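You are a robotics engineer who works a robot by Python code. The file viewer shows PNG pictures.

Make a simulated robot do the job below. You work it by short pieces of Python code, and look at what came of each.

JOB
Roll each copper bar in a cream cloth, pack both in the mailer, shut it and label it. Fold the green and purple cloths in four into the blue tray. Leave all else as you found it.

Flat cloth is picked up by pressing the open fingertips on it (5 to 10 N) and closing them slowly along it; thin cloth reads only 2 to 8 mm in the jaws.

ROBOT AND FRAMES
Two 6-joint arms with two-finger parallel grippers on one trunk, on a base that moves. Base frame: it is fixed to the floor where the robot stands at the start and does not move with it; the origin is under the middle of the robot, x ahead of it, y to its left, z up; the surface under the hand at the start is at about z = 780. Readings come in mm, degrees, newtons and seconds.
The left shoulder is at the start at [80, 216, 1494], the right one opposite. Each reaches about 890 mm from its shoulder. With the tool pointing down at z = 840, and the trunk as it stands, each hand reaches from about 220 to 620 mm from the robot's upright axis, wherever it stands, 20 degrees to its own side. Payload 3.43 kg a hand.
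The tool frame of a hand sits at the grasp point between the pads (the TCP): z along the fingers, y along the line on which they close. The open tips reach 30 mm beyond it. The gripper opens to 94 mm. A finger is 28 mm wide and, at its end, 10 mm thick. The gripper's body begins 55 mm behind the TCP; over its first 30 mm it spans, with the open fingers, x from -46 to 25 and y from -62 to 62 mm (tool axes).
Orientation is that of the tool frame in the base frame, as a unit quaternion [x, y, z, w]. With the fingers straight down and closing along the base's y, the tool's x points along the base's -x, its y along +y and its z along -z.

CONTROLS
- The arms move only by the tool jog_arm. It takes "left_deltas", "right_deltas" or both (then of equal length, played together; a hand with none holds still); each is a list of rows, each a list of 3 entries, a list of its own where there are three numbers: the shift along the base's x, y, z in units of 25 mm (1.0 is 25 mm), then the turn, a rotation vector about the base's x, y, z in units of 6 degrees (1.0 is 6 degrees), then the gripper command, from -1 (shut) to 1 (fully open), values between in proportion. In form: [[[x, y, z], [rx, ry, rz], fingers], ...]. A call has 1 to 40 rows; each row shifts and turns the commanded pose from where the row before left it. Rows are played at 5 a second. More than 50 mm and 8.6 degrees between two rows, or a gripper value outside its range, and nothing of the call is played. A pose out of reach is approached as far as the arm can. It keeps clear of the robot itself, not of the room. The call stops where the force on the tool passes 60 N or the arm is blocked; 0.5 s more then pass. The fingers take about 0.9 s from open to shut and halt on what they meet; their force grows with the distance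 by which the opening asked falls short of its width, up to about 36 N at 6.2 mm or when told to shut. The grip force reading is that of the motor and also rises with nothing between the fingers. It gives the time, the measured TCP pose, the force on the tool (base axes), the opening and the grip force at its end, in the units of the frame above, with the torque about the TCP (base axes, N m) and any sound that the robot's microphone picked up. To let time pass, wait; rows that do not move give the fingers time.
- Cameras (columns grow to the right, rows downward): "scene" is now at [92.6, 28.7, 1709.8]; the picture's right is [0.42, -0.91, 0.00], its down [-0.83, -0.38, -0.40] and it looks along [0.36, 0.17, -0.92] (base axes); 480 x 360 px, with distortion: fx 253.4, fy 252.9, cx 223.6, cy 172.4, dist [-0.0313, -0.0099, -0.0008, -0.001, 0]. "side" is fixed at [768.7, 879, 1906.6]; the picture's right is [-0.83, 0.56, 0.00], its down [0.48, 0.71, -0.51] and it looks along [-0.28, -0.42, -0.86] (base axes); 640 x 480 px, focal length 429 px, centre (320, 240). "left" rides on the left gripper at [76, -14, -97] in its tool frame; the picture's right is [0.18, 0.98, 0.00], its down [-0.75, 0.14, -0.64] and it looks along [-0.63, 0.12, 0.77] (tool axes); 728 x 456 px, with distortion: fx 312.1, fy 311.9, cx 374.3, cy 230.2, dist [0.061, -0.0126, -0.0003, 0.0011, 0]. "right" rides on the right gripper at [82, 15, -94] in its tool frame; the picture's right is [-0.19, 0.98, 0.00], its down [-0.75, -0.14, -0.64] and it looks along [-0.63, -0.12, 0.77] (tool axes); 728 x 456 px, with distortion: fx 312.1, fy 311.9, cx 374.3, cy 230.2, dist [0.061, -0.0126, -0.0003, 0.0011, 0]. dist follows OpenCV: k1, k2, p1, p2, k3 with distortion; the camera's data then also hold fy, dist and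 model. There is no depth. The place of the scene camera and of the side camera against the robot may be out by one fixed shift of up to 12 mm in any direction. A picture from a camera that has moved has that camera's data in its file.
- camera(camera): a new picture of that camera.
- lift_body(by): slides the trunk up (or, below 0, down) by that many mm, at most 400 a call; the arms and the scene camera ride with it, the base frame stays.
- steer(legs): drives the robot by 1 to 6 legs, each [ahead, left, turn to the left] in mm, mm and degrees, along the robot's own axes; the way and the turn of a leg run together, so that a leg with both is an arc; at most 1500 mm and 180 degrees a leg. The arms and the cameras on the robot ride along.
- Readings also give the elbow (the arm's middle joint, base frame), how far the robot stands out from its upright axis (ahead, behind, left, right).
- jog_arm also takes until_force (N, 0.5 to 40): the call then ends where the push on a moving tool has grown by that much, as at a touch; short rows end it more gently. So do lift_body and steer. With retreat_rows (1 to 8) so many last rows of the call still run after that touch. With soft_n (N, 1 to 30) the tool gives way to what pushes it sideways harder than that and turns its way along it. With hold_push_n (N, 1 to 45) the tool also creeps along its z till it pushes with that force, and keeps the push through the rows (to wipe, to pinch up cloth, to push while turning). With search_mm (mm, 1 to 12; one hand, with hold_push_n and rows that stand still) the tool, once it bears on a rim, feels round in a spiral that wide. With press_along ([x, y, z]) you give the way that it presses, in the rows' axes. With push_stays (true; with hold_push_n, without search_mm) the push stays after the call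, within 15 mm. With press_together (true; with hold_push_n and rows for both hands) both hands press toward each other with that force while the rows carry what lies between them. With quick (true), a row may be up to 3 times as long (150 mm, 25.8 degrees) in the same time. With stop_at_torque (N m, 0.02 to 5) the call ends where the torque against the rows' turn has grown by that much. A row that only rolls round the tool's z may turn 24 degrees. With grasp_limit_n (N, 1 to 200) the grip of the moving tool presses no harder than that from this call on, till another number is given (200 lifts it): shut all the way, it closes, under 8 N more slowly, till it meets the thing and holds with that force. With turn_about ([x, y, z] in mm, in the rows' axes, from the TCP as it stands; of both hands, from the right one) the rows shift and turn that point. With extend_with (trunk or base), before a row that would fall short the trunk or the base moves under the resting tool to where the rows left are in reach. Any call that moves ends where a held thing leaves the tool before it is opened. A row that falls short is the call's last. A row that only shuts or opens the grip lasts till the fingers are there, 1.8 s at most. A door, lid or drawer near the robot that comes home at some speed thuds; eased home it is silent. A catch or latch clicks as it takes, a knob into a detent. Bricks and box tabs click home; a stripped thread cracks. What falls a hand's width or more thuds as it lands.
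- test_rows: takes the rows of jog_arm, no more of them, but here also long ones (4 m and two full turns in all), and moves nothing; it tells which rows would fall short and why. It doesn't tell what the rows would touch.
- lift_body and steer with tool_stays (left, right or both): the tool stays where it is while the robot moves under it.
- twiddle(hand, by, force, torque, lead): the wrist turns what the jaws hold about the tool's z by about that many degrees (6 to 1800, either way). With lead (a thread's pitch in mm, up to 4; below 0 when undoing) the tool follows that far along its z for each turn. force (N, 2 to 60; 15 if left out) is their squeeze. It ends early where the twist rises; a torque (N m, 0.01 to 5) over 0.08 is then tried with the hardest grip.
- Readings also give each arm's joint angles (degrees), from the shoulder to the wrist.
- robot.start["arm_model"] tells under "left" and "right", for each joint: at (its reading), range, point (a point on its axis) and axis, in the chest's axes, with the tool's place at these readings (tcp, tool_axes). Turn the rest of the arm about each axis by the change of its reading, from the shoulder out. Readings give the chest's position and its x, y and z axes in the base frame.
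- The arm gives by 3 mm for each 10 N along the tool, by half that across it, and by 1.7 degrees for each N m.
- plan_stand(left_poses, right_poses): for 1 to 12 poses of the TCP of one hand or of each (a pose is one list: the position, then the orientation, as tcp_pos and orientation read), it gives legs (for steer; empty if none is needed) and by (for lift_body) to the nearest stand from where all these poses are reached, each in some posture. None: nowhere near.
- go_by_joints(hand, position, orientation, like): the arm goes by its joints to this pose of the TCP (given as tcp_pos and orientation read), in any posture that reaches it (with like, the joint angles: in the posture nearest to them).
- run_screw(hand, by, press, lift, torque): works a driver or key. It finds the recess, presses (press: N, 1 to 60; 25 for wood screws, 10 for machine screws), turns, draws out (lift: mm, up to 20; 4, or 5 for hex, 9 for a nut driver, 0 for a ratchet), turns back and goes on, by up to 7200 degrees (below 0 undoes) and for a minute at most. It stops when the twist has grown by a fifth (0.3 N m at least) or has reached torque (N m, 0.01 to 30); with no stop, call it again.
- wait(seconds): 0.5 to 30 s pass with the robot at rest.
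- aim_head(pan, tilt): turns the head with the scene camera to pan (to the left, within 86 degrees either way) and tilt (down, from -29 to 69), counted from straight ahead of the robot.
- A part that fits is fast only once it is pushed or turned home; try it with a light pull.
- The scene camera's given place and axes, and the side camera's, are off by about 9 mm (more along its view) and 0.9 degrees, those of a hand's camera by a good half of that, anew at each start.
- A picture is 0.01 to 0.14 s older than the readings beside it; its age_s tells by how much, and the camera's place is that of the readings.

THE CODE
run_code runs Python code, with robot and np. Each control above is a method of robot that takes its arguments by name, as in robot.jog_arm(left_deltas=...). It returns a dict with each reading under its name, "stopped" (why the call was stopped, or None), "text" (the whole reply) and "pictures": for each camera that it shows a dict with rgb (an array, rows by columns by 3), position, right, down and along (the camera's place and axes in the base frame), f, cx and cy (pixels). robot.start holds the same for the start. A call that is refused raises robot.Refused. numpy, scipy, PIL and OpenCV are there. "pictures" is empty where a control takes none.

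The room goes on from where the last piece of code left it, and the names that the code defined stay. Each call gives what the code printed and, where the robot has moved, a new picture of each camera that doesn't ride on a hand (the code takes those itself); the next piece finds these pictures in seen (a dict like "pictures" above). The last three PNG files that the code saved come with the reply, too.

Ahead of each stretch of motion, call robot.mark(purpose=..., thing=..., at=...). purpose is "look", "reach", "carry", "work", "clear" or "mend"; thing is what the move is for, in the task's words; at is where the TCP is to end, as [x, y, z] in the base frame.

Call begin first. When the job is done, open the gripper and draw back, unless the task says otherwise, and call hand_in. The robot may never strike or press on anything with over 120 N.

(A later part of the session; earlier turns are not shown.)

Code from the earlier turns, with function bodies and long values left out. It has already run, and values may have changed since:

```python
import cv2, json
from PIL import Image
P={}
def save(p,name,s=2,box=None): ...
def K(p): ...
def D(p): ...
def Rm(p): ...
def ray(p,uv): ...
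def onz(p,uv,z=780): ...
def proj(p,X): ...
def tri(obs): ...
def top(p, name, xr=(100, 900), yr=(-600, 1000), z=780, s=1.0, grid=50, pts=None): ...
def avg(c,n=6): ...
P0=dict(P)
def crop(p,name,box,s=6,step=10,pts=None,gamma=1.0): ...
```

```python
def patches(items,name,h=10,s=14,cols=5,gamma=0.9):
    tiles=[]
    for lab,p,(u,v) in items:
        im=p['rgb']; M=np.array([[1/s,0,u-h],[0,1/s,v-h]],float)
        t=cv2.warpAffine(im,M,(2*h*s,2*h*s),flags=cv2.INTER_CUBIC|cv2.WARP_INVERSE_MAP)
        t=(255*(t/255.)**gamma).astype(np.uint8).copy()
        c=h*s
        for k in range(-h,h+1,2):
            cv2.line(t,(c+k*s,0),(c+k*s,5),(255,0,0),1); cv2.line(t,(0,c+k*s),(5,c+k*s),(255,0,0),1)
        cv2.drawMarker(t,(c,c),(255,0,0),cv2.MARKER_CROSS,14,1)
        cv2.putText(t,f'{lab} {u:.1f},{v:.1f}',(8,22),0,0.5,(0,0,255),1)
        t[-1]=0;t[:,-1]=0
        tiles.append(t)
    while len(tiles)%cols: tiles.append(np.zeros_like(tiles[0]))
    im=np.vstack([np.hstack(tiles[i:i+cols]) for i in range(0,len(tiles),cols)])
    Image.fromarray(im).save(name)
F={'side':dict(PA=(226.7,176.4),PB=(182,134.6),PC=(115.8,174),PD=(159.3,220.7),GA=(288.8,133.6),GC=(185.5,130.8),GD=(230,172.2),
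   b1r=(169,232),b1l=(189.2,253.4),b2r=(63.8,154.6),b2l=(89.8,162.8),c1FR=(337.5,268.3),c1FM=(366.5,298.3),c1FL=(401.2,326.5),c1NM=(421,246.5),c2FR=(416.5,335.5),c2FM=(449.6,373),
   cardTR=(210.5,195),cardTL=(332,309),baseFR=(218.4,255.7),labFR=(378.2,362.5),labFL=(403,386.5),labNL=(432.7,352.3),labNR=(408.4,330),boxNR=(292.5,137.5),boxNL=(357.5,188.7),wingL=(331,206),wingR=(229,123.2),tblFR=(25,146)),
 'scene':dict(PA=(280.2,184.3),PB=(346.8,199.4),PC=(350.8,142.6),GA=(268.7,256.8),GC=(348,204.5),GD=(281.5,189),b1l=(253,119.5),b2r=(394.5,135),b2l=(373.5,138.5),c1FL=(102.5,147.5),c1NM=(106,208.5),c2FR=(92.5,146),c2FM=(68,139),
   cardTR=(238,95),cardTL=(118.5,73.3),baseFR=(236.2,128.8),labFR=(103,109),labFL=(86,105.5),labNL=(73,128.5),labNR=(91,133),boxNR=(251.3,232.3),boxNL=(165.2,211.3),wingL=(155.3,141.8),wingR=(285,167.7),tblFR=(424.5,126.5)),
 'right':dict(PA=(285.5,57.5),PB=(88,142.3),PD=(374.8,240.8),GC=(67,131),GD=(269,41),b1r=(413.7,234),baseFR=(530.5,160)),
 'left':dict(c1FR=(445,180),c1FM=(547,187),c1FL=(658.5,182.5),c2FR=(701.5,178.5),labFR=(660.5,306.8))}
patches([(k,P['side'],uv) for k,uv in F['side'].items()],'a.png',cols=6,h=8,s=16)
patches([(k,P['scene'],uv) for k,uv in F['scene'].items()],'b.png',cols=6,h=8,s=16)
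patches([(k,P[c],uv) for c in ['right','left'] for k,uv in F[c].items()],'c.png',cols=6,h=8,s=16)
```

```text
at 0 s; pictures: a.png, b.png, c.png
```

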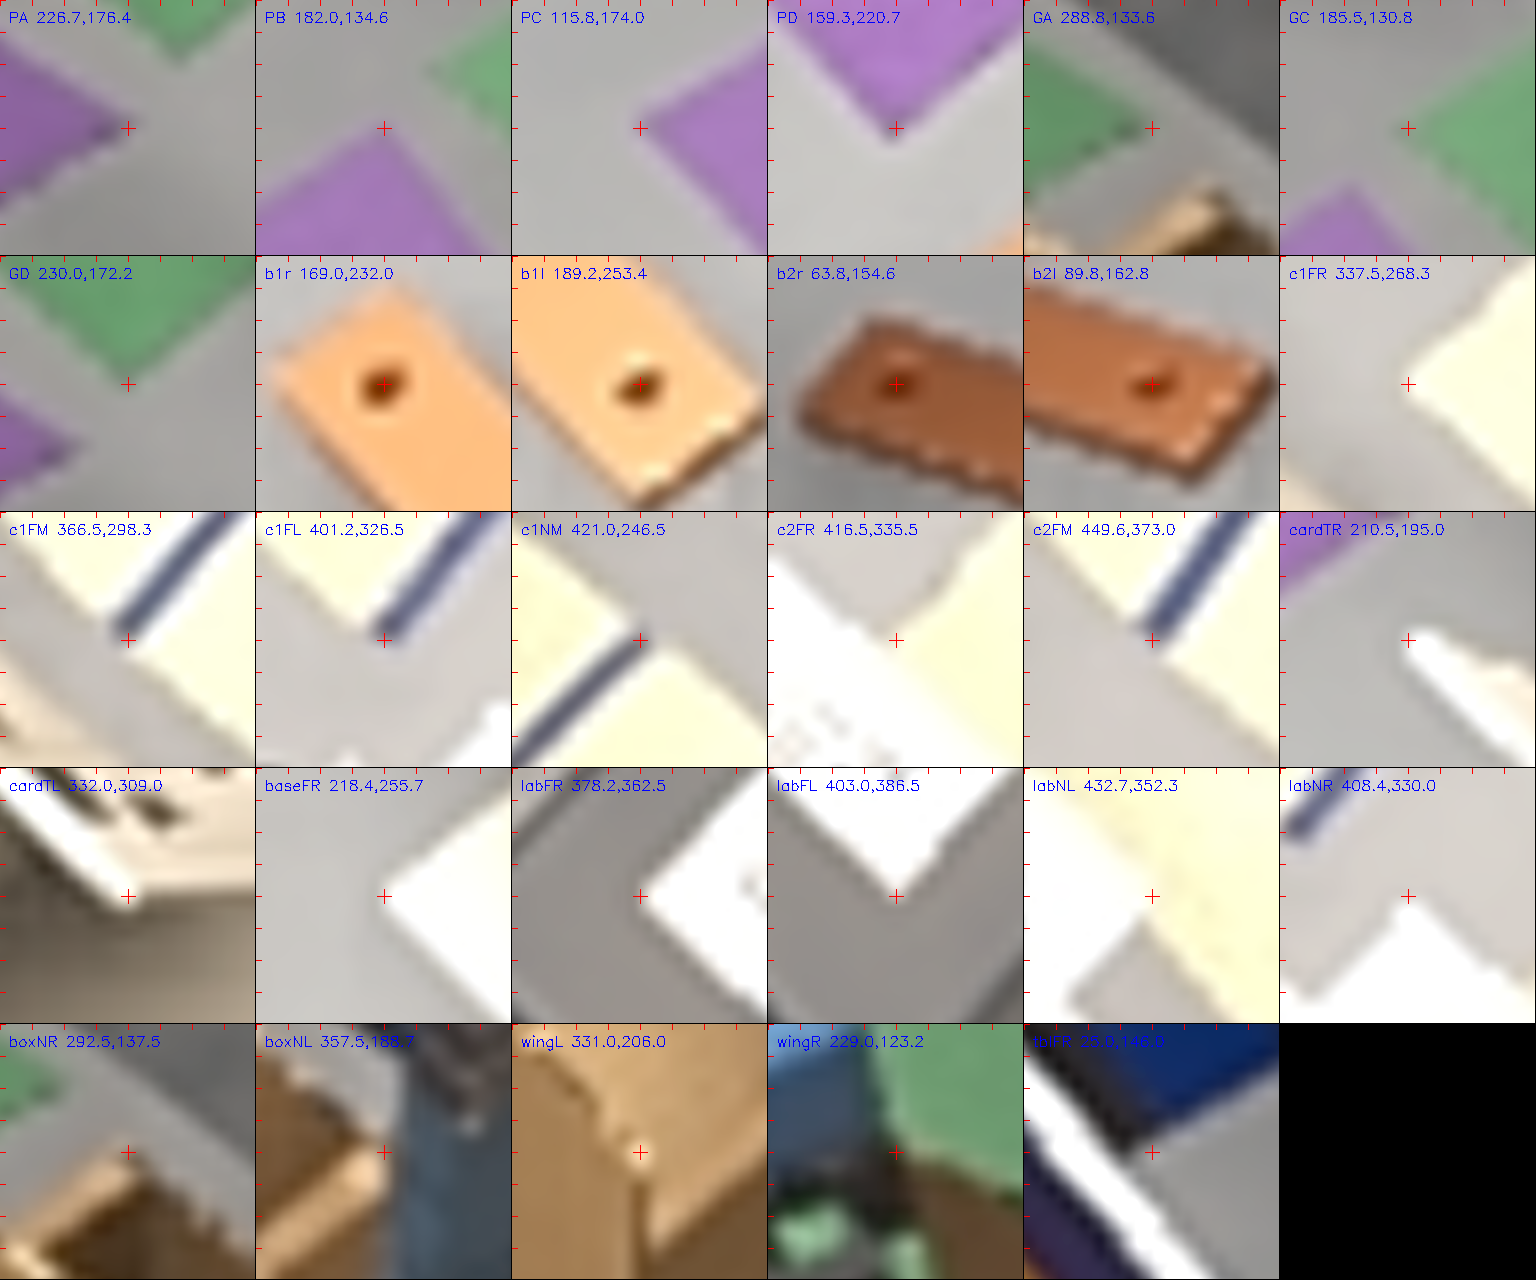

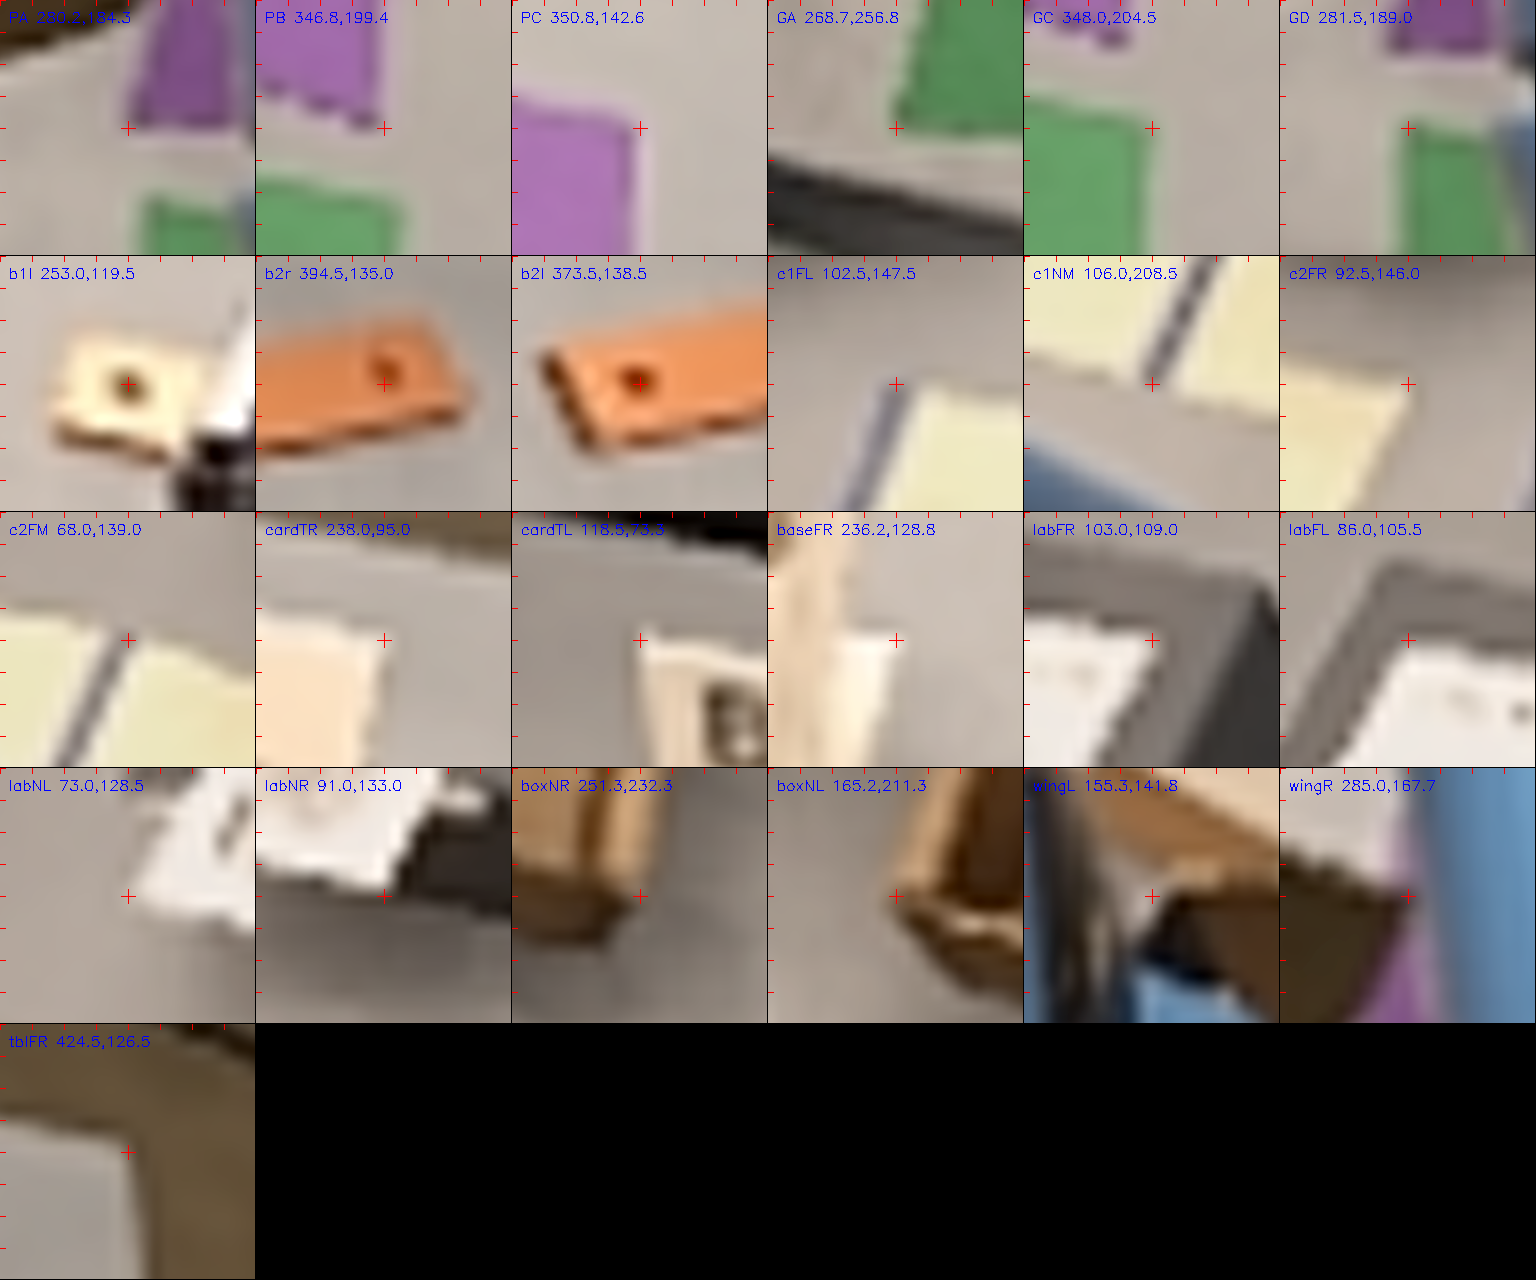

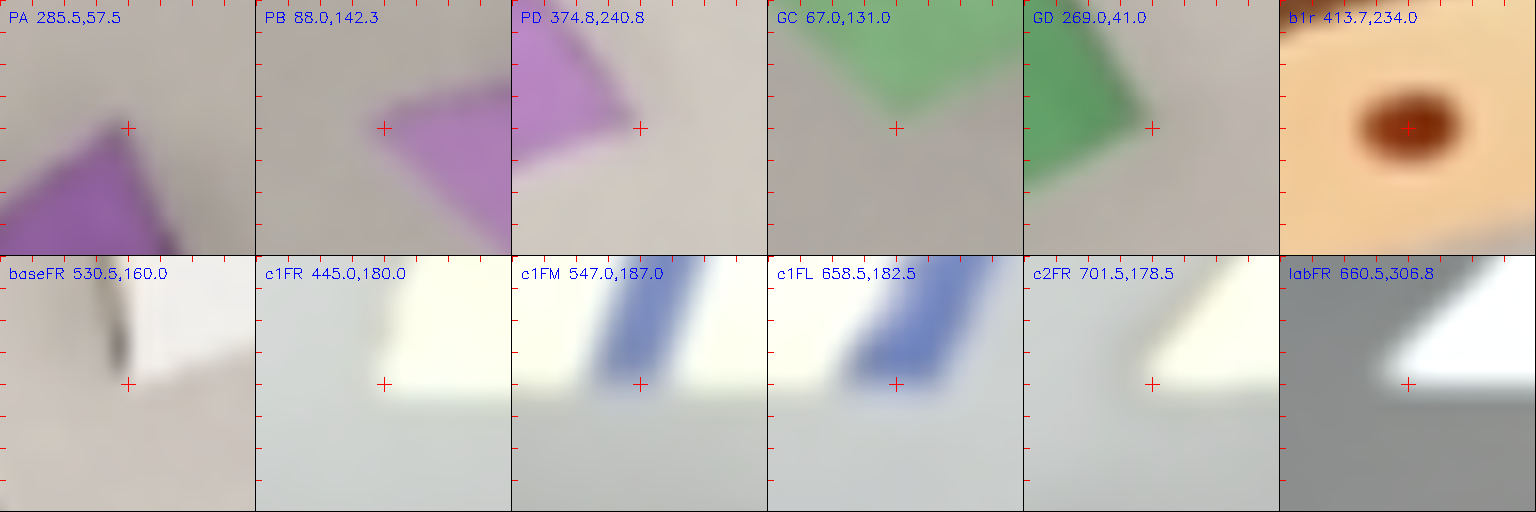

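```python
from scipy.spatial.transform import Rotation as Rot
from scipy.optimize import least_squares
S=robot.start
def tool(st,h): return np.array(st[h+'_tcp_pos'],float), Rot.from_quat(st[h+'_orientation']).as_matrix()
for h in ['left','right']:
    t,R=tool(S,h)
    pts=np.array([[x,y,30] for y in (-57,-47,47,57) for x in (14,-14)])
    W=pts@R.T+t
    print(h,np.c_[pts,proj(P[h],W).round(1),proj(P['side'],W).round(1),proj(P['scene'],W).round(1)])
    crop(P[h],h+'.png',(200,120,560,260),s=4,step=20,pts=proj(P[h],W),gamma=0.5)
```

```text
left [[ 14.  -57.   30.  243.5 130.6 345.6 173.5 172.7 179.7]
 [-14.  -57.   30.  248.7 187.8 337.2 177.9 177.1 172.1]
 [ 14.  -47.   30.  268.7 135.3 347.7 175.8 169.8 178.5]
 [-14.  -47.   30.  270.7 191.2 339.3 180.4 174.2 170.9]
 [ 14.   47.   30.  480.8 172.2 368.6 199.  143.7 166.9]
 [-14.   47.   30.  458.6 220.  360.  203.9 148.4 159.6]
 [ 14.   57.   30.  501.8 175.6 370.9 201.6 141.  165.7]
 [-14.   57.   30.  477.3 222.9 362.3 206.5 145.7 158.5]]
right [[ 14.  -57.   30.  249.5 192.4 219.1 133.3 291.8 152. ]
 [-14.  -57.   30.  273.1 236.7 210.1 137.4 294.7 144.8]
 [ 14.  -47.   30.  269.8 189.2 220.7 135.5 288.8 150.8]
 [-14.  -47.   30.  291.3 234.  211.7 139.6 291.6 143.7]
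 [ 14.   47.   30.  476.6 154.3 236.6 156.5 260.6 139.9]
 [-14.   47.   30.  475.2 206.8 227.4 160.9 263.7 133. ]
 [ 14.   57.   30.  501.2 150.  238.3 158.8 257.6 138.8]
 [-14.   57.   30.  496.8 203.6 229.2 163.2 260.8 131.9]]
at 0 s; pictures: left.png, right.png
```

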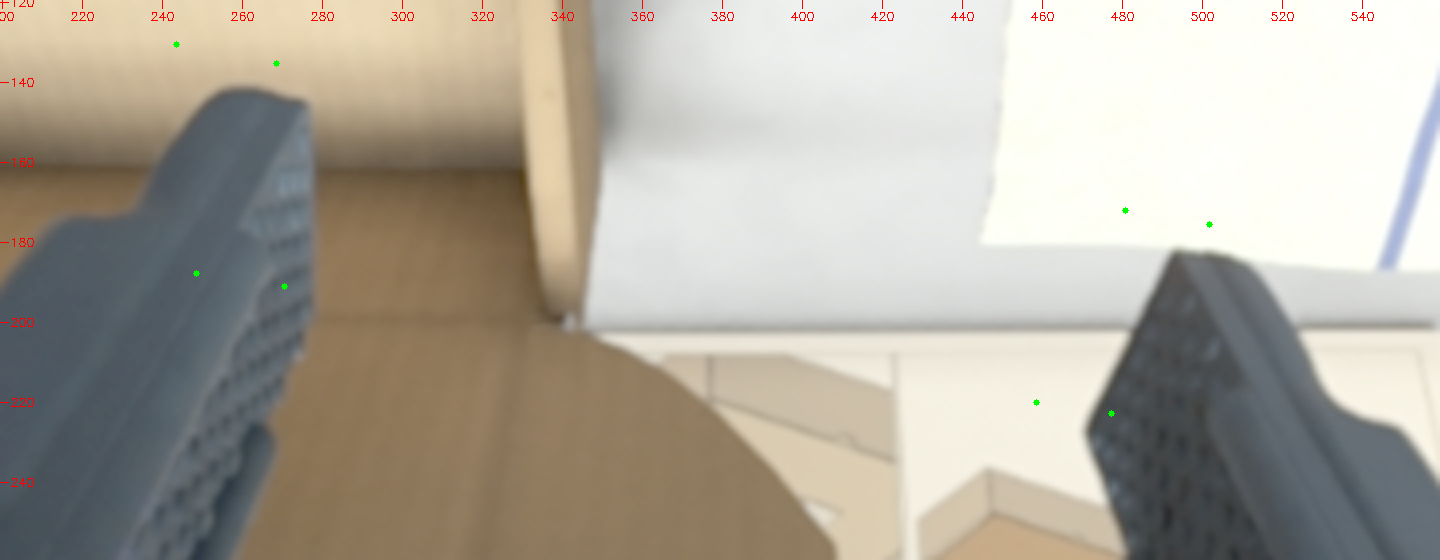

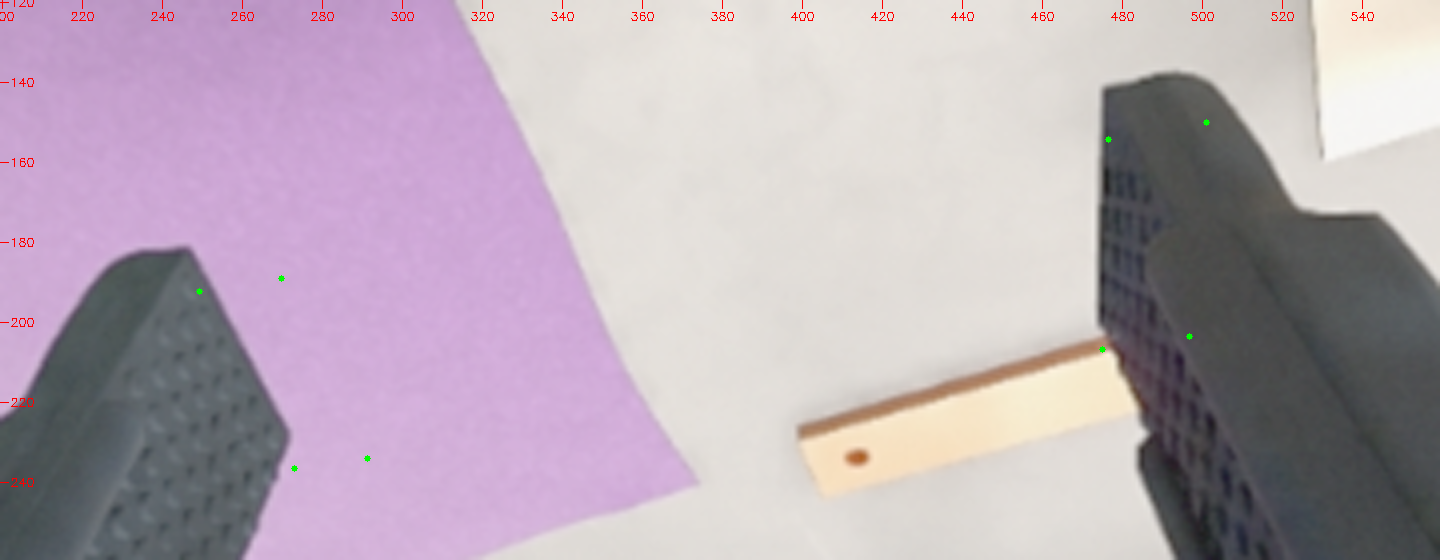

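```python
F['side'].update(PD=(159.2,221.4),c1FM=(366.0,298.2),c1FL=(400.5,326.6),c1NM=(421.5,246.3),c2FM=(449.5,372.9),b1r=(168.9,232.1),b1l=(189.1,253.6),tblFR=(23.7,146.3),cardTR=(210.5,194.8),cardTL=(332.2,309.2))
F['side'].pop('c2FR'); F['side'].pop('wingR')
F['scene'].update(PA=(280.1,184.4),PB=(346.3,199.6),PC=(350.5,142.1),GA=(268.5,257.2),GC=(347.9,204.0),GD=(281.3,188.5),b1l=(253,119.7),b2r=(394.6,134.2),b2l=(373.4,138.2),c1FL=(102.6,147.3),c1NM=(106,208.6),c2FR=(92.8,146),c2FM=(67.8,138.7),cardTR=(238.3,94.7),cardTL=(118.3,72.8),baseFR=(236.6,128.5),labFR=(103.6,108.4),labFL=(85.7,105.6),labNL=(73.1,129),labNR=(91,132.8),wingL=(156,141.5),tblFR=(424.8,126.2))
F['scene'].pop('wingR')
F['right'].update(PA=(285.3,56.5),PB=(87.2,141.8),GC=(67,130.8),GD=(268.9,40.7),b1r=(413.8,233.9),baseFR=(530.5,160.4))
F['left'].update(c1FR=(444.6,180.7),c1FM=(546.2,187.3),c1FL=(658,182.9),c2FR=(700.7,178.8),labFR=(658.7,307))
ontable=['PA','PB','PC','PD','GA','GC','GD','c1FR','c1FM','c1FL','c1NM','c2FR','c2FM','tblFR']
fing={'left':[((14,-47,30),(276.5,145)),((14,47,30),(492.7,181.5)),((-14,47,30),(471,227.5)),((-14,-47,30),(278,197))],
      'right':[((14,-47,30),(246.8,181)),((-14,-47,30),(272,228.5)),((14,47,30),(475,141)),((-14,47,30),(474,200.5))]}
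def corr(p,d):
    # d: shift and turn in the camera's own axes
    q=dict(p); R=Rm(p); u,s,vt=np.linalg.svd(R); R=u@vt
    q['position']=np.array(p['position'])+np.array(d[:3])@R
    R2=Rot.from_rotvec(np.radians(d[3:6])).as_matrix()@R
    q['right'],q['down'],q['along']=R2
    return q
names=sorted({k for c in F for k in F[c]})
X0={}
for k in names:
    o=[(P0[c],F[c][k]) for c in F if k in F[c]]
    X0[k]=tri(o)[0] if len(o)>1 else onz(*o[0])
cams=['side','scene','left','right']
tl,Rl=tool(S,'left'); tr,Rr=tool(S,'right')
known=[('side',tr+Rr@[0,55,30],(229,156.8),1.0),('side',tl+Rl@[0,55,30],(363,200.2),1.0),('scene',tl+Rl@[0,-52,30],(168.8,179.5),1.5)]
for w in [(302.5,347.2,1224),(528.9,46.9,1251.9)]: print(proj(P0['side'],w),proj(P0['scene'],w))
def res(x):
    r=[];C={c:corr(P0[c],x[6*i:6*i+6]) for i,c in enumerate(cams)}
    for i,c in enumerate(cams):
        sg=[9,9,9,.7,.7,.7] if i<2 else [5,5,5,.5,.5,.5]
        r+=list(x[6*i:6*i+6]/sg)
    zt=x[24]; r.append((zt-780)/3)
    X=x[25:].reshape(-1,3)
    for j,k in enumerate(names):
        for c in cams:
            if k in F[c]: r+=list((proj(C[c],X[j])[0]-F[c][k])/(0.4 if c in('side','scene') else 0.7))
        if k in ontable: r.append((X[j,2]-zt-1)/1.0)
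    for h in fing:
        t,R=tool(S,h)
        for q,uv in fing[h]: r+=list((proj(C[h],t+R@q)[0]-uv)/2)
    for c,w,uv,s in known: r+=list((proj(C[c],w)[0]-uv)/s)
    return np.array(r)
x0=np.r_[np.zeros(24),780,np.concatenate([X0[k] for k in names])]
sol=least_squares(res,x0,loss='soft_l1'); x=sol.x
CAL={c:x[6*i:6*i+6] for i,c in enumerate(cams)}
np.set_printoptions(suppress=True,precision=2,linewidth=150)
print(CAL,x[24],sol.cost)
XX=dict(zip(names,x[25:].reshape(-1,3)))
C0={c:corr(P0[c],CAL[c]) for c in cams}
for k in names: print(k,XX[k],[ (c,(proj(C0[c],XX[k])[0]-F[c][k]).round(1).tolist()) for c in cams if k in F[c]])
for h in fing:
    t,R=tool(S,h); print(h,[(proj(C0[h],t+R@q)[0]-uv).round(1) for q,uv in fing[h]])
print([(proj(C0[c],w)[0]-uv).round(1) for c,w,uv,s in known])
for w in [(302.5,347.2,1224),(528.9,46.9,1251.9)]: print(proj(C0['side'],w),proj(C0['scene'],w))
```

```text
[[361.09649912 124.23233486]] [[134.71868353 126.724155  ]]
[[204.56638747  76.43793803]] [[295.15536041  90.43640398]]
{'side': array([ 0.43,  6.58,  3.76,  0.1 , -0.48,  0.33]), 'scene': array([ 6.14, -9.25, 12.42,  0.24, -0.37, -0.2 ]), 'left': array([-3.48, -3.78,  2.99, -0.19,  0.31,  0.01]), 'right': array([ 4.48,  1.4 , 12.93,  0.28, -0.21, -0.09])} 780.7120673713097 21.947192199180456
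GA [239.96 -87.09 781.3 ] [('side', [0.0, -0.4]), ('scene', [-0.1, -0.2])]
GC [ 542.6  -297.09  782.2 ] [('side', [-0.5, 0.2]), ('scene', [0.1, 0.1]), ('right', [0.1, -0.4])]
GD [497.57 -43.54 781.74] [('side', [-0.1, 0.0]), ('scene', [-0.1, 0.0]), ('right', [-0.1, -0.0])]
PA [512.89 -33.45 781.39] [('side', [0.5, -0.1]), ('scene', [-0.1, -0.2]), ('right', [-0.2, 0.2])]
PB [ 558.22 -287.09  781.57] [('side', [0.2, 0.0]), ('scene', [0.0, -0.1]), ('right', [-0.1, 0.1])]
PC [ 815.68 -244.02  781.7 ] [('side', [0.0, 0.0]), ('scene', [0.0, -0.0])]
PD [770.83   9.1  781.53] [('side', [-0.1, -0.1]), ('right', [0.2, -0.0])]
b1l [742.61 170.88 790.6 ] [('side', [0.1, 0.0]), ('scene', [0.2, -0.1])]
b1r [761.71  68.06 788.84] [('side', [0.1, 0.1]), ('right', [-0.1, 0.2])]
b2l [ 870.21 -328.15  790.4 ] [('side', [0.1, 0.1]), ('scene', [0.2, -0.1])]
b2r [ 931.02 -410.95  790.29] [('side', [0.2, 0.2]), ('scene', [0.4, -0.2])]
baseFR [674.36 219.31 783.02] [('side', [-0.2, -0.0]), ('scene', [-0.0, 0.3]), ('right', [0.2, -0.0])]
boxNL [224.49 292.8  862.78] [('side', [0.4, 0.0]), ('scene', [0.4, -0.1])]
boxNR [278.05   2.6  859.23] [('side', [-0.4, -0.1]), ('scene', [-0.3, 0.1])]
c1FL [363.57 687.97 782.73] [('side', [0.1, 0.3]), ('scene', [0.2, 0.1]), ('left', [-0.2, -0.2])]
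c1FM [391.39 568.81 781.78] [('side', [-0.1, 0.0]), ('left', [0.1, -0.1])]
c1FR [404.11 447.11 781.56] [('side', [-0.2, -0.1]), ('left', [0.3, -0.0])]
c1NM [150.96 526.77 781.72] [('side', [-0.2, 0.0]), ('scene', [-0.2, 0.1])]
c2FM [336.62 852.47 781.49] [('side', [-0.1, -0.1]), ('scene', [-0.4, -0.1])]
c2FR [351.64 730.96 781.7 ] [('scene', [-0.0, 0.1]), ('left', [-0.0, 0.1])]
cardTL [ 554.89  622.89 1044.22] [('side', [0.0, 0.0]), ('scene', [0.0, -0.0])]
cardTR [ 635.04  211.44 1045.2 ] [('side', [-0.1, -0.0]), ('scene', [-0.2, 0.1])]
labFL [478.01 817.18 854.99] [('side', [0.0, -0.0]), ('scene', [0.1, -0.0])]
labFR [492.92 740.   855.9 ] [('side', [-0.2, 0.0]), ('scene', [-0.6, 0.5]), ('left', [-0.1, 0.2])]
labNL [364.46 794.73 853.46] [('side', [0.1, -0.0]), ('scene', [0.2, -0.1])]
labNR [378.5  717.68 854.4 ] [('side', [-0.0, 0.0]), ('scene', [-0.0, 0.0])]
tblFR [1036.36 -535.03  781.94] [('side', [-0.2, 0.0]), ('scene', [-0.2, 0.5])]
wingL [ 389.38  382.9  1008.17] [('side', [0.6, 0.0]), ('scene', [0.8, -0.2])]
left [array([ 0.4, -1.3]), array([ 0.3, -1.1]), array([-1.9,  0.9]), array([0.1, 2.7])]
right [array([ 0.4, -0.7]), array([1.5, 1.6]), array([-0.3, -0.1]), array([-0.8, -0.7])]
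[array([ 0.7, -0.4]), array([-0.2,  0.2]), array([ 0.2, -2. ])]
[[358.16 120.29]] [[127.98 129.02]]
[[200.98  71.  ]] [[292.1   91.44]]
at 0 s; pictures: none, as the robot has not moved
```

```python
TH=np.radians(10.8)
RT=Rot.from_euler('z',TH).as_matrix()   # table axes -> base axes
def T2B(p): return np.array(p,float)@RT.T
def B2T(p): return np.array(p,float)@RT
def tocam(p):
    q=dict(p)
    for k in ['position','right','down','along']: q[k]=B2T(p[k])
    return q
def cam(c,n=1):
    p=avg(c,n) if n>1 else robot.camera(camera=c)['pictures'][c]
    q=tocam(corr(p,CAL[c])); q['raw']={k:v for k,v in p.items() if k!='rgb'}; q['name']=c
    return q
C={c:tocam(C0[c]) for c in cams}
for k in names: print(k,B2T(XX[k]).round(1))
top(C['side'],'a.png',xr=(100,1000),yr=(-800,1000),z=781,s=1)
top(C['scene'],'b.png',xr=(100,1000),yr=(-800,1000),z=781,s=1)
crop(P['side'],'c.png',(280,0,480,230),s=5,gamma=0.6)
```

```text
GA [ 219.4 -130.5  781.3]
GC [ 477.3 -393.5  782.2]
GD [ 480.6 -136.   781.7]
PA [ 497.5 -129.   781.4]
PB [ 494.5 -386.6  781.6]
PC [ 755.5 -392.5  781.7]
PD [ 758.9 -135.5  781.5]
b1l [761.5  28.7 790.6]
b1r [761.  -75.9 788.8]
b2l [ 793.3 -485.4  790.4]
b2r [ 837.5 -578.1  790.3]
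baseFR [703.5  89.1 783. ]
boxNL [275.4 245.6 862.8]
boxNR [273.6 -49.5 859.2]
c1FL [486.  607.7 782.7]
c1FM [491.  485.4 781.8]
c1FR [480.7 363.5 781.6]
c1NM [247.  489.2 781.7]
c2FM [490.4 774.3 781.5]
c2FR [482.4 652.1 781.7]
cardTL [ 661.8  507.9 1044.2]
cardTR [ 663.4   88.7 1045.2]
labFL [622.7 713.1 855. ]
labFR [622.9 634.5 855.9]
labNL [506.9 712.4 853.5]
labNR [506.3 634.  854.4]
tblFR [ 917.8 -719.7  781.9]
wingL [ 454.2  303.2 1008.2]
at 0 s; pictures: a.png, b.png, c.png
```

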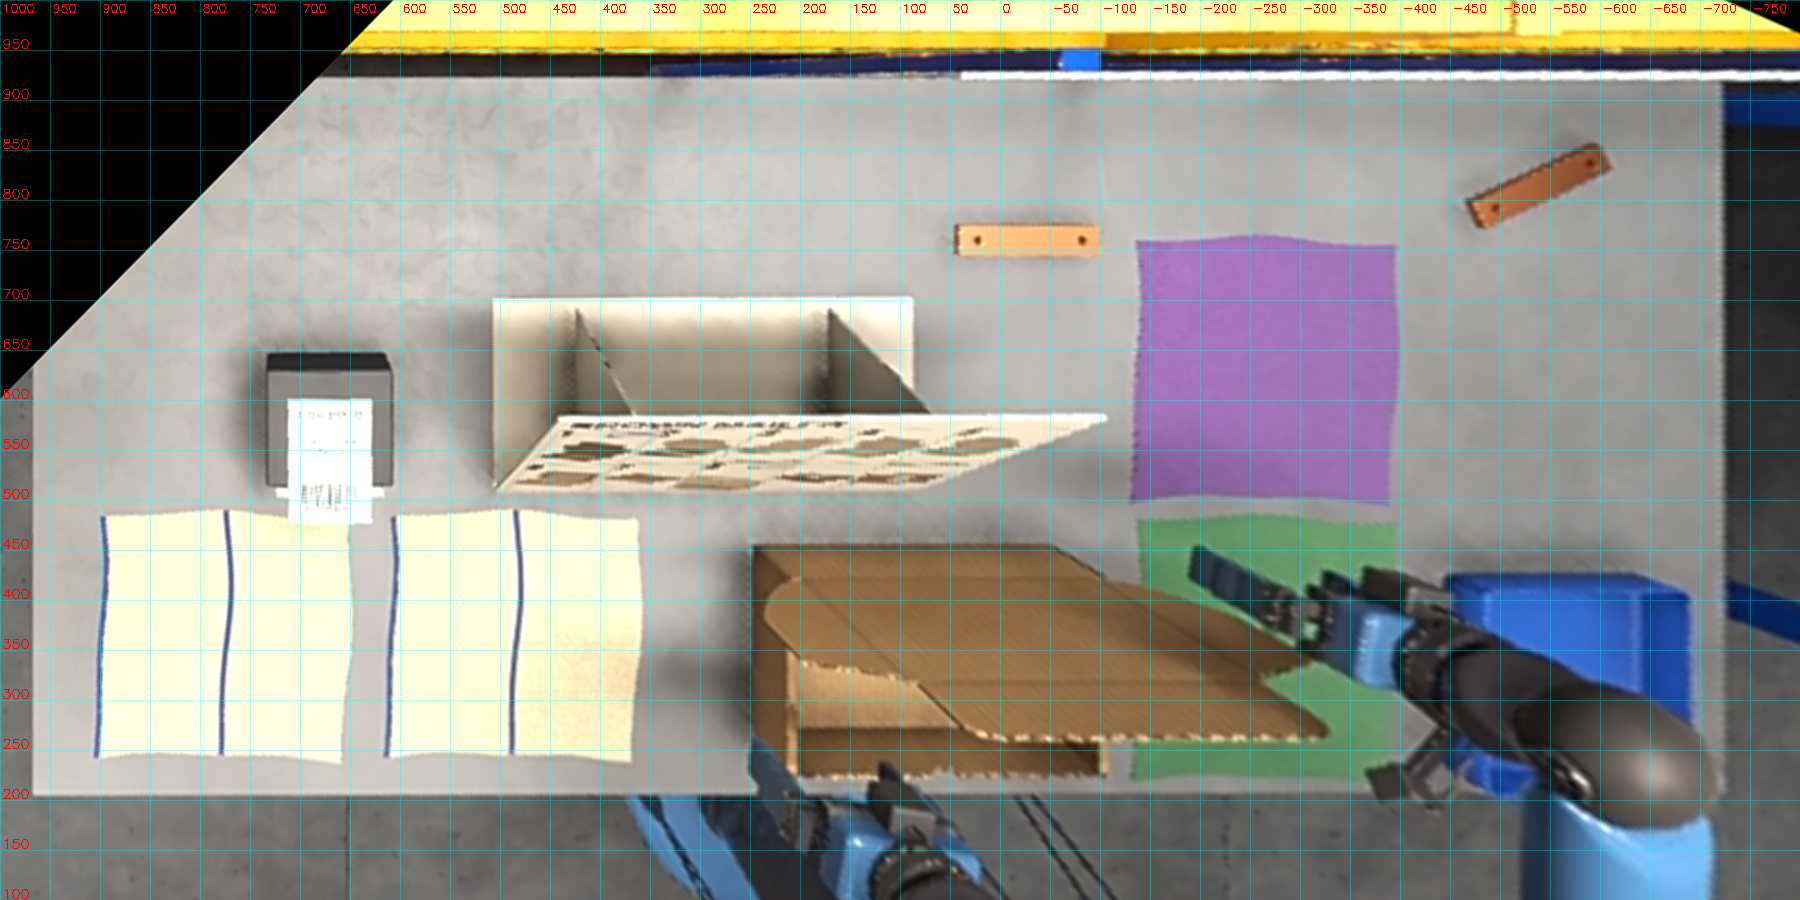

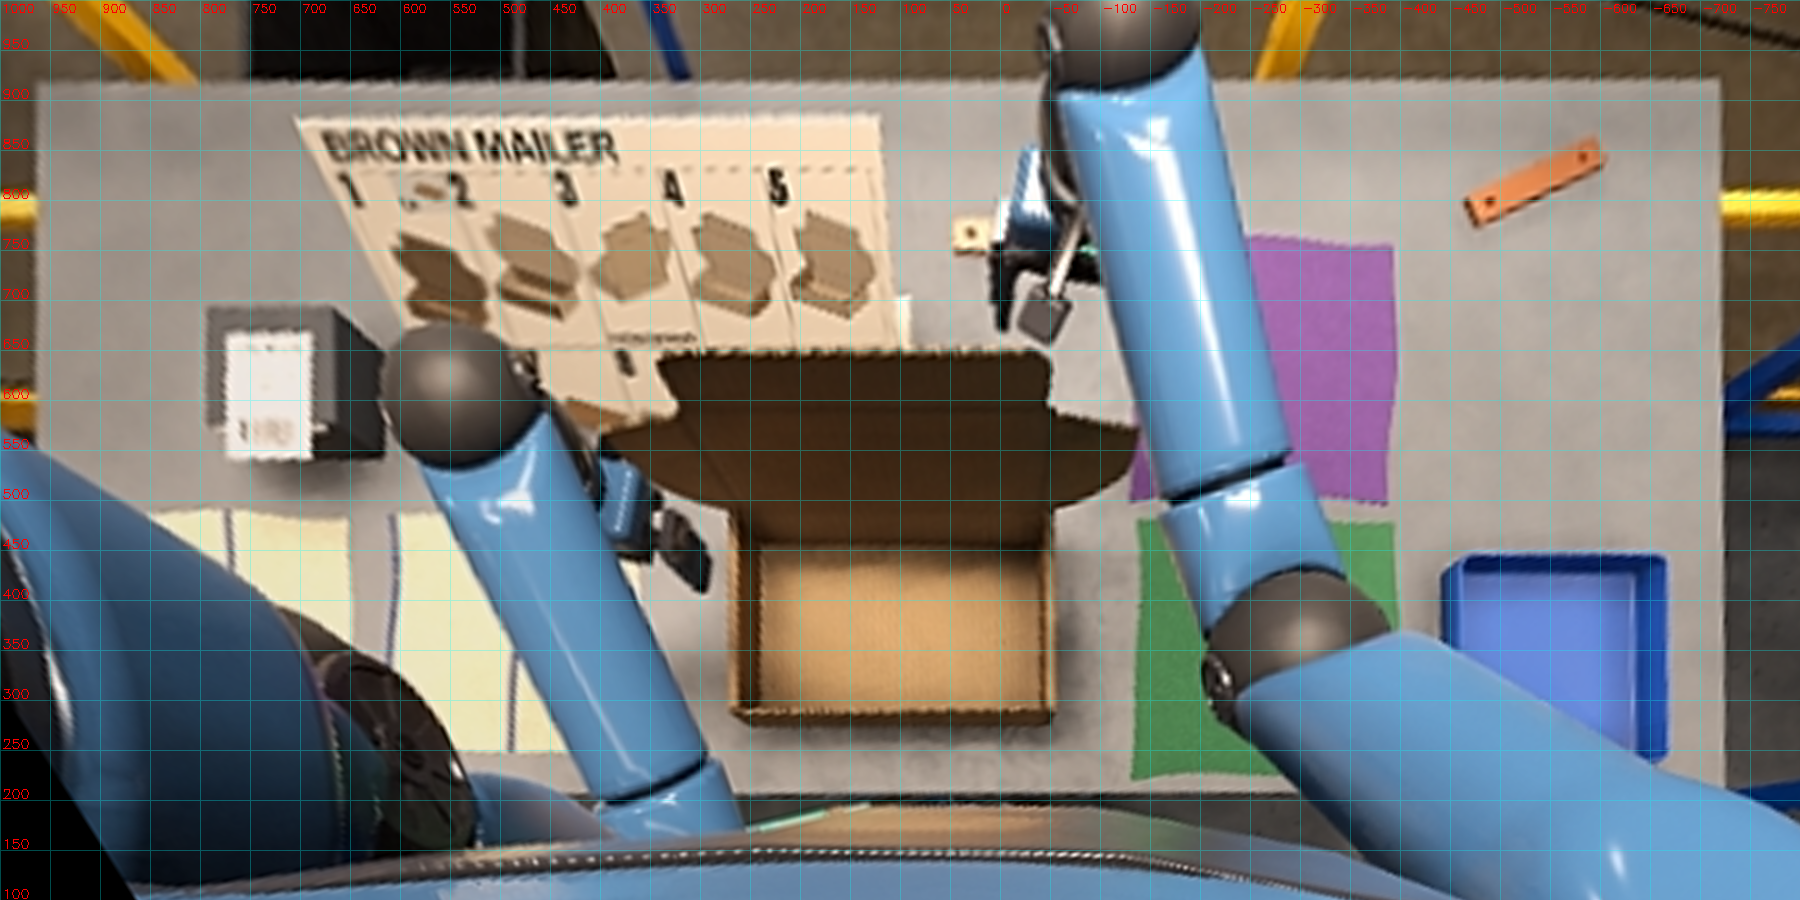

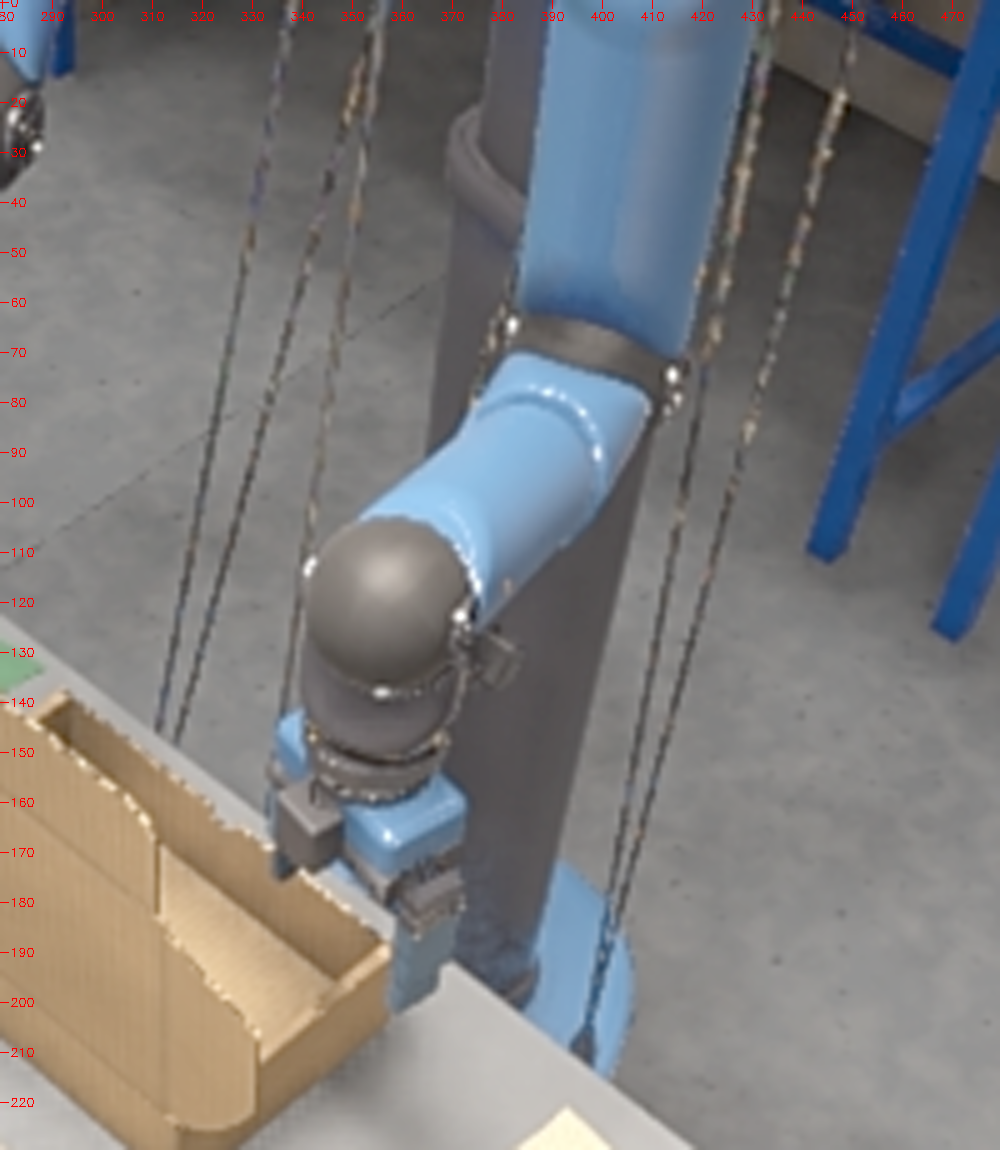

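```python
ZT=780.7
def plane(p,a,b):
    d=ray(p,[a,b]); n=np.cross(d[0],d[1]); n/=np.linalg.norm(n); return n,n@p['position']
def rodsym(l,r):
    n1,d1=plane(C0['side'],*l); n2,d2=plane(C0['side'],*r); n2=n2*[1,-1,1]
    for z in (300,760,1100):
        print(z,np.linalg.solve(np.array([n1,n2,[0,0,1]]),[d1,d2,z]))
rodsym([(401.5,190),(450.5,5)],[(311.6,145),(336.8,5)])
rodsym([(399.3,190),(433.8,5)],[(315.6,145),(353.5,8)])
AM=robot.start['arm_model']
def fk(h,q,links=False):
    m=AM[h]; R=np.eye(3); t=np.zeros(3); pts=[]
    for i in range(7):
        a=np.array(m['axis'][i]); p=np.array(m['point'][i]); pts.append(R@p+t)
        if not a.any(): continue
        Ri=Rot.from_rotvec(a/np.linalg.norm(a)*np.radians(q[i]-m['at'][i])).as_matrix()
        t=R@(p-Ri@p)+t; R=R@Ri
    tcp=R@np.array(m['tcp'])+t; A=R@np.array(m['tool_axes']).T
    return (tcp,A,np.array(pts)) if links else (tcp,A)
def ik(h,pos,R,q0):
    m=AM[h]; idx=[0,1,3,4,5,6]; lo=np.array([m['range'][i][0] for i in idx]); hi=np.array([m['range'][i][1] for i in idx])
    def full(v): q=np.zeros(7); q[idx]=v; return q
    def f(v):
        t,A=fk(h,full(v)); return np.r_[t-pos,200*Rot.from_matrix(A@R.T).as_rotvec()]
    s=least_squares(f,np.clip(np.array(q0,float)[idx],lo+1e-3,hi-1e-3),bounds=(lo,hi),xtol=1e-6,ftol=1e-6)
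    return full(s.x),np.linalg.norm(s.fun)
def Rz(a): return Rot.from_euler('z',a,degrees=True).as_matrix()
def Ry(a): return Rot.from_euler('y',a,degrees=True).as_matrix()
def Rx(a): return Rot.from_euler('x',a,degrees=True).as_matrix()
R0=np.diag([-1.,1,-1])
def down(yaw=0): return Rz(yaw)@R0     # table axes; yaw 0: closes along v, camera toward the robot
def ikT(h,pos,R,stand,q0):
    # stand: u,v,heading (table axes), chest z
    Rs=Rz(stand[2]); o=np.array([stand[0],stand[1],stand[3]])
    q,e=ik(h,Rs.T@(np.array(pos)-o),Rs.T@R,q0)
    t,A,pts=fk(h,q,True)
    return q,e,pts@Rs.T+o
def poseB(pos,R): return list(T2B(pos).round(1))+list(Rot.from_matrix(RT@R).as_quat())
for h in AM:
    p=np.array(AM[h]['point']); print(h,np.linalg.norm(p[3]-p[1]),np.linalg.norm(p[5]-p[3]),np.linalg.norm(p[5]-AM[h]['tcp']))
b1=np.array([761.2,-23.6,ZT+31]); b2=np.array([815.4,-531.8,ZT+31])
for L,R_ in [([poseB(b1,down(-90))],[poseB(b2,down(25.5+90))]),(None,[poseB(b2,down(25.5-90))]),(None,[poseB(b1,down(90))]),([poseB(b1,down(-90))],None)]:
    kw={}
    if L: kw['left_poses']=[[float(a) for a in L[0]]]
    if R_: kw['right_poses']=[[float(a) for a in R_[0]]]
    r=robot.plan_stand(**kw); print(r['text'])
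```

```text
300 [ 22.03 301.2  300.  ]
760 [-21.36 259.   760.  ]
1100 [ -53.42  227.8  1100.  ]
300 [  5.61 300.09 300.  ]
760 [-40.49 224.05 760.  ]
1100 [ -74.57  167.84 1100.  ]
left 364.2722333640048 319.724647157519 205.00002439024246
right 364.25324981391725 319.7538740969373 205.0012195085678
legs: None
by: None
legs: None
by: None
legs: [[0.0, 0.0, 60.0]]
by: -300.0
legs: [[75.0, -150.0, 0.0], [0.0, 0.0, -15.0]]
by: -300.0
at 0 s; pictures: scene, side
```

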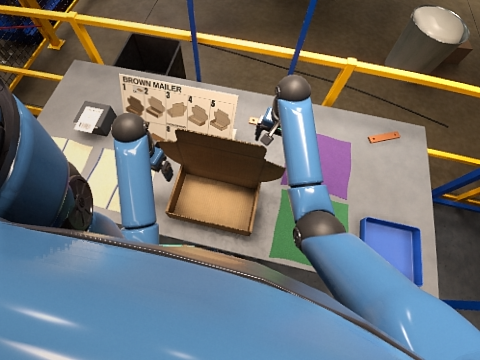

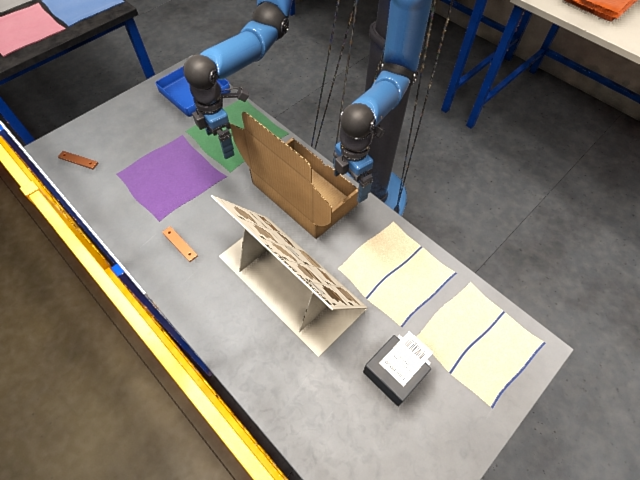

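```python
def onplane(p,uv,n,d):
    r=ray(p,uv); o=np.array(p['position']); n=np.array(n,float)
    t=(d-o@n)/(r@n); return (o+r*t[:,None]).squeeze()
M={'lidTL':((311,182.3),(176.5,140.5)),'lidTR':((243.5,128.8),(263.3,158.7)),'hingeL':((315.5,225),(180,164.5)),'hingeR':((248.5,168.5),(260,182))}
for k,(a,b) in M.items(): print(k,tri([(C['side'],a),(C['scene'],b)]))
print('box bottom rear',onz(C['side'],[(316,238.5),(252.2,183)],ZT),'front',onz(C['scene'],[(169.7,216.5),(248.8,235.3)],ZT))
def face(p,name,o,ex,ey,w,h,s=3,gamma=.7,grid=20):
    # picture of a plane: o is the top left corner, ex to the right, ey downward
    A,B=np.meshgrid(np.arange(0,w,1/s),np.arange(0,h,1/s))
    X=np.array(o)+A[...,None]*np.array(ex)+B[...,None]*np.array(ey)
    uv=proj(p,X.reshape(-1,3)).reshape(A.shape+(2,)).astype(np.float32)
    im=cv2.remap(p['rgb'],uv[...,0],uv[...,1],cv2.INTER_CUBIC); im=(255*(im/255.)**gamma).astype(np.uint8).copy()
    if grid:
        for a in range(0,int(w),grid): cv2.line(im,(int(a*s),0),(int(a*s),8),(255,0,0),1); cv2.putText(im,str(a),(int(a*s)+2,18),0,.4,(255,0,0),1)
        for b in range(0,int(h),grid): cv2.line(im,(0,int(b*s)),(8,int(b*s)),(255,0,0),1); cv2.putText(im,str(b),(10,int(b*s)+4),0,.4,(255,0,0),1)
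    if name: Image.fromarray(im).save(name)
    return im
a=face(C['side'],None,(455,340,1140),(0,-1,0),(0,0,-1),500,380,s=2)
b=face(C['scene'],None,(452,340,1140),(0,-1,0),(0,0,-1),500,380,s=2)
Image.fromarray(np.hstack([a,b])).save('a.png')
# guide card
ey=np.array([510-662.5,0,783-1045.]); L=np.linalg.norm(ey); ey/=L; print(L)
CARD=((662.5,508,1045),(0,-1,0),ey,420,L)
ims=[face(C[c],None,*CARD,s=1.5,gamma=1.3,grid=0) for c in ['scene','left','right']]
Image.fromarray(np.hstack(ims)).save('b.png')
crop(P['side'],'c.png',(400,0,640,150),s=5,gamma=0.6)
```

```text
lidTL (array([ 455.62,  231.83, 1040.53]), [array([0.5, 0.1]), array([ 0.4, -0.2])])
lidTR (array([ 458.42,  -32.38, 1037.67]), [array([0.5, 0.2]), array([ 0.4, -0.2])])
hingeL (array([455.97, 249.43, 860.21]), [array([0.6, 0.1]), array([ 0.4, -0.2])])
hingeR (array([458.42, -47.96, 856.88]), [array([0.5, 0.2]), array([ 0.4, -0.2])])
box bottom rear [[454.42 247.64 780.7 ]
 [456.07 -50.25 780.7 ]] front [[275.92 247.52 780.7 ]
 [276.99 -49.32 780.7 ]]
303.15054016115494
at 0 s; pictures: a.png, b.png, c.png
```

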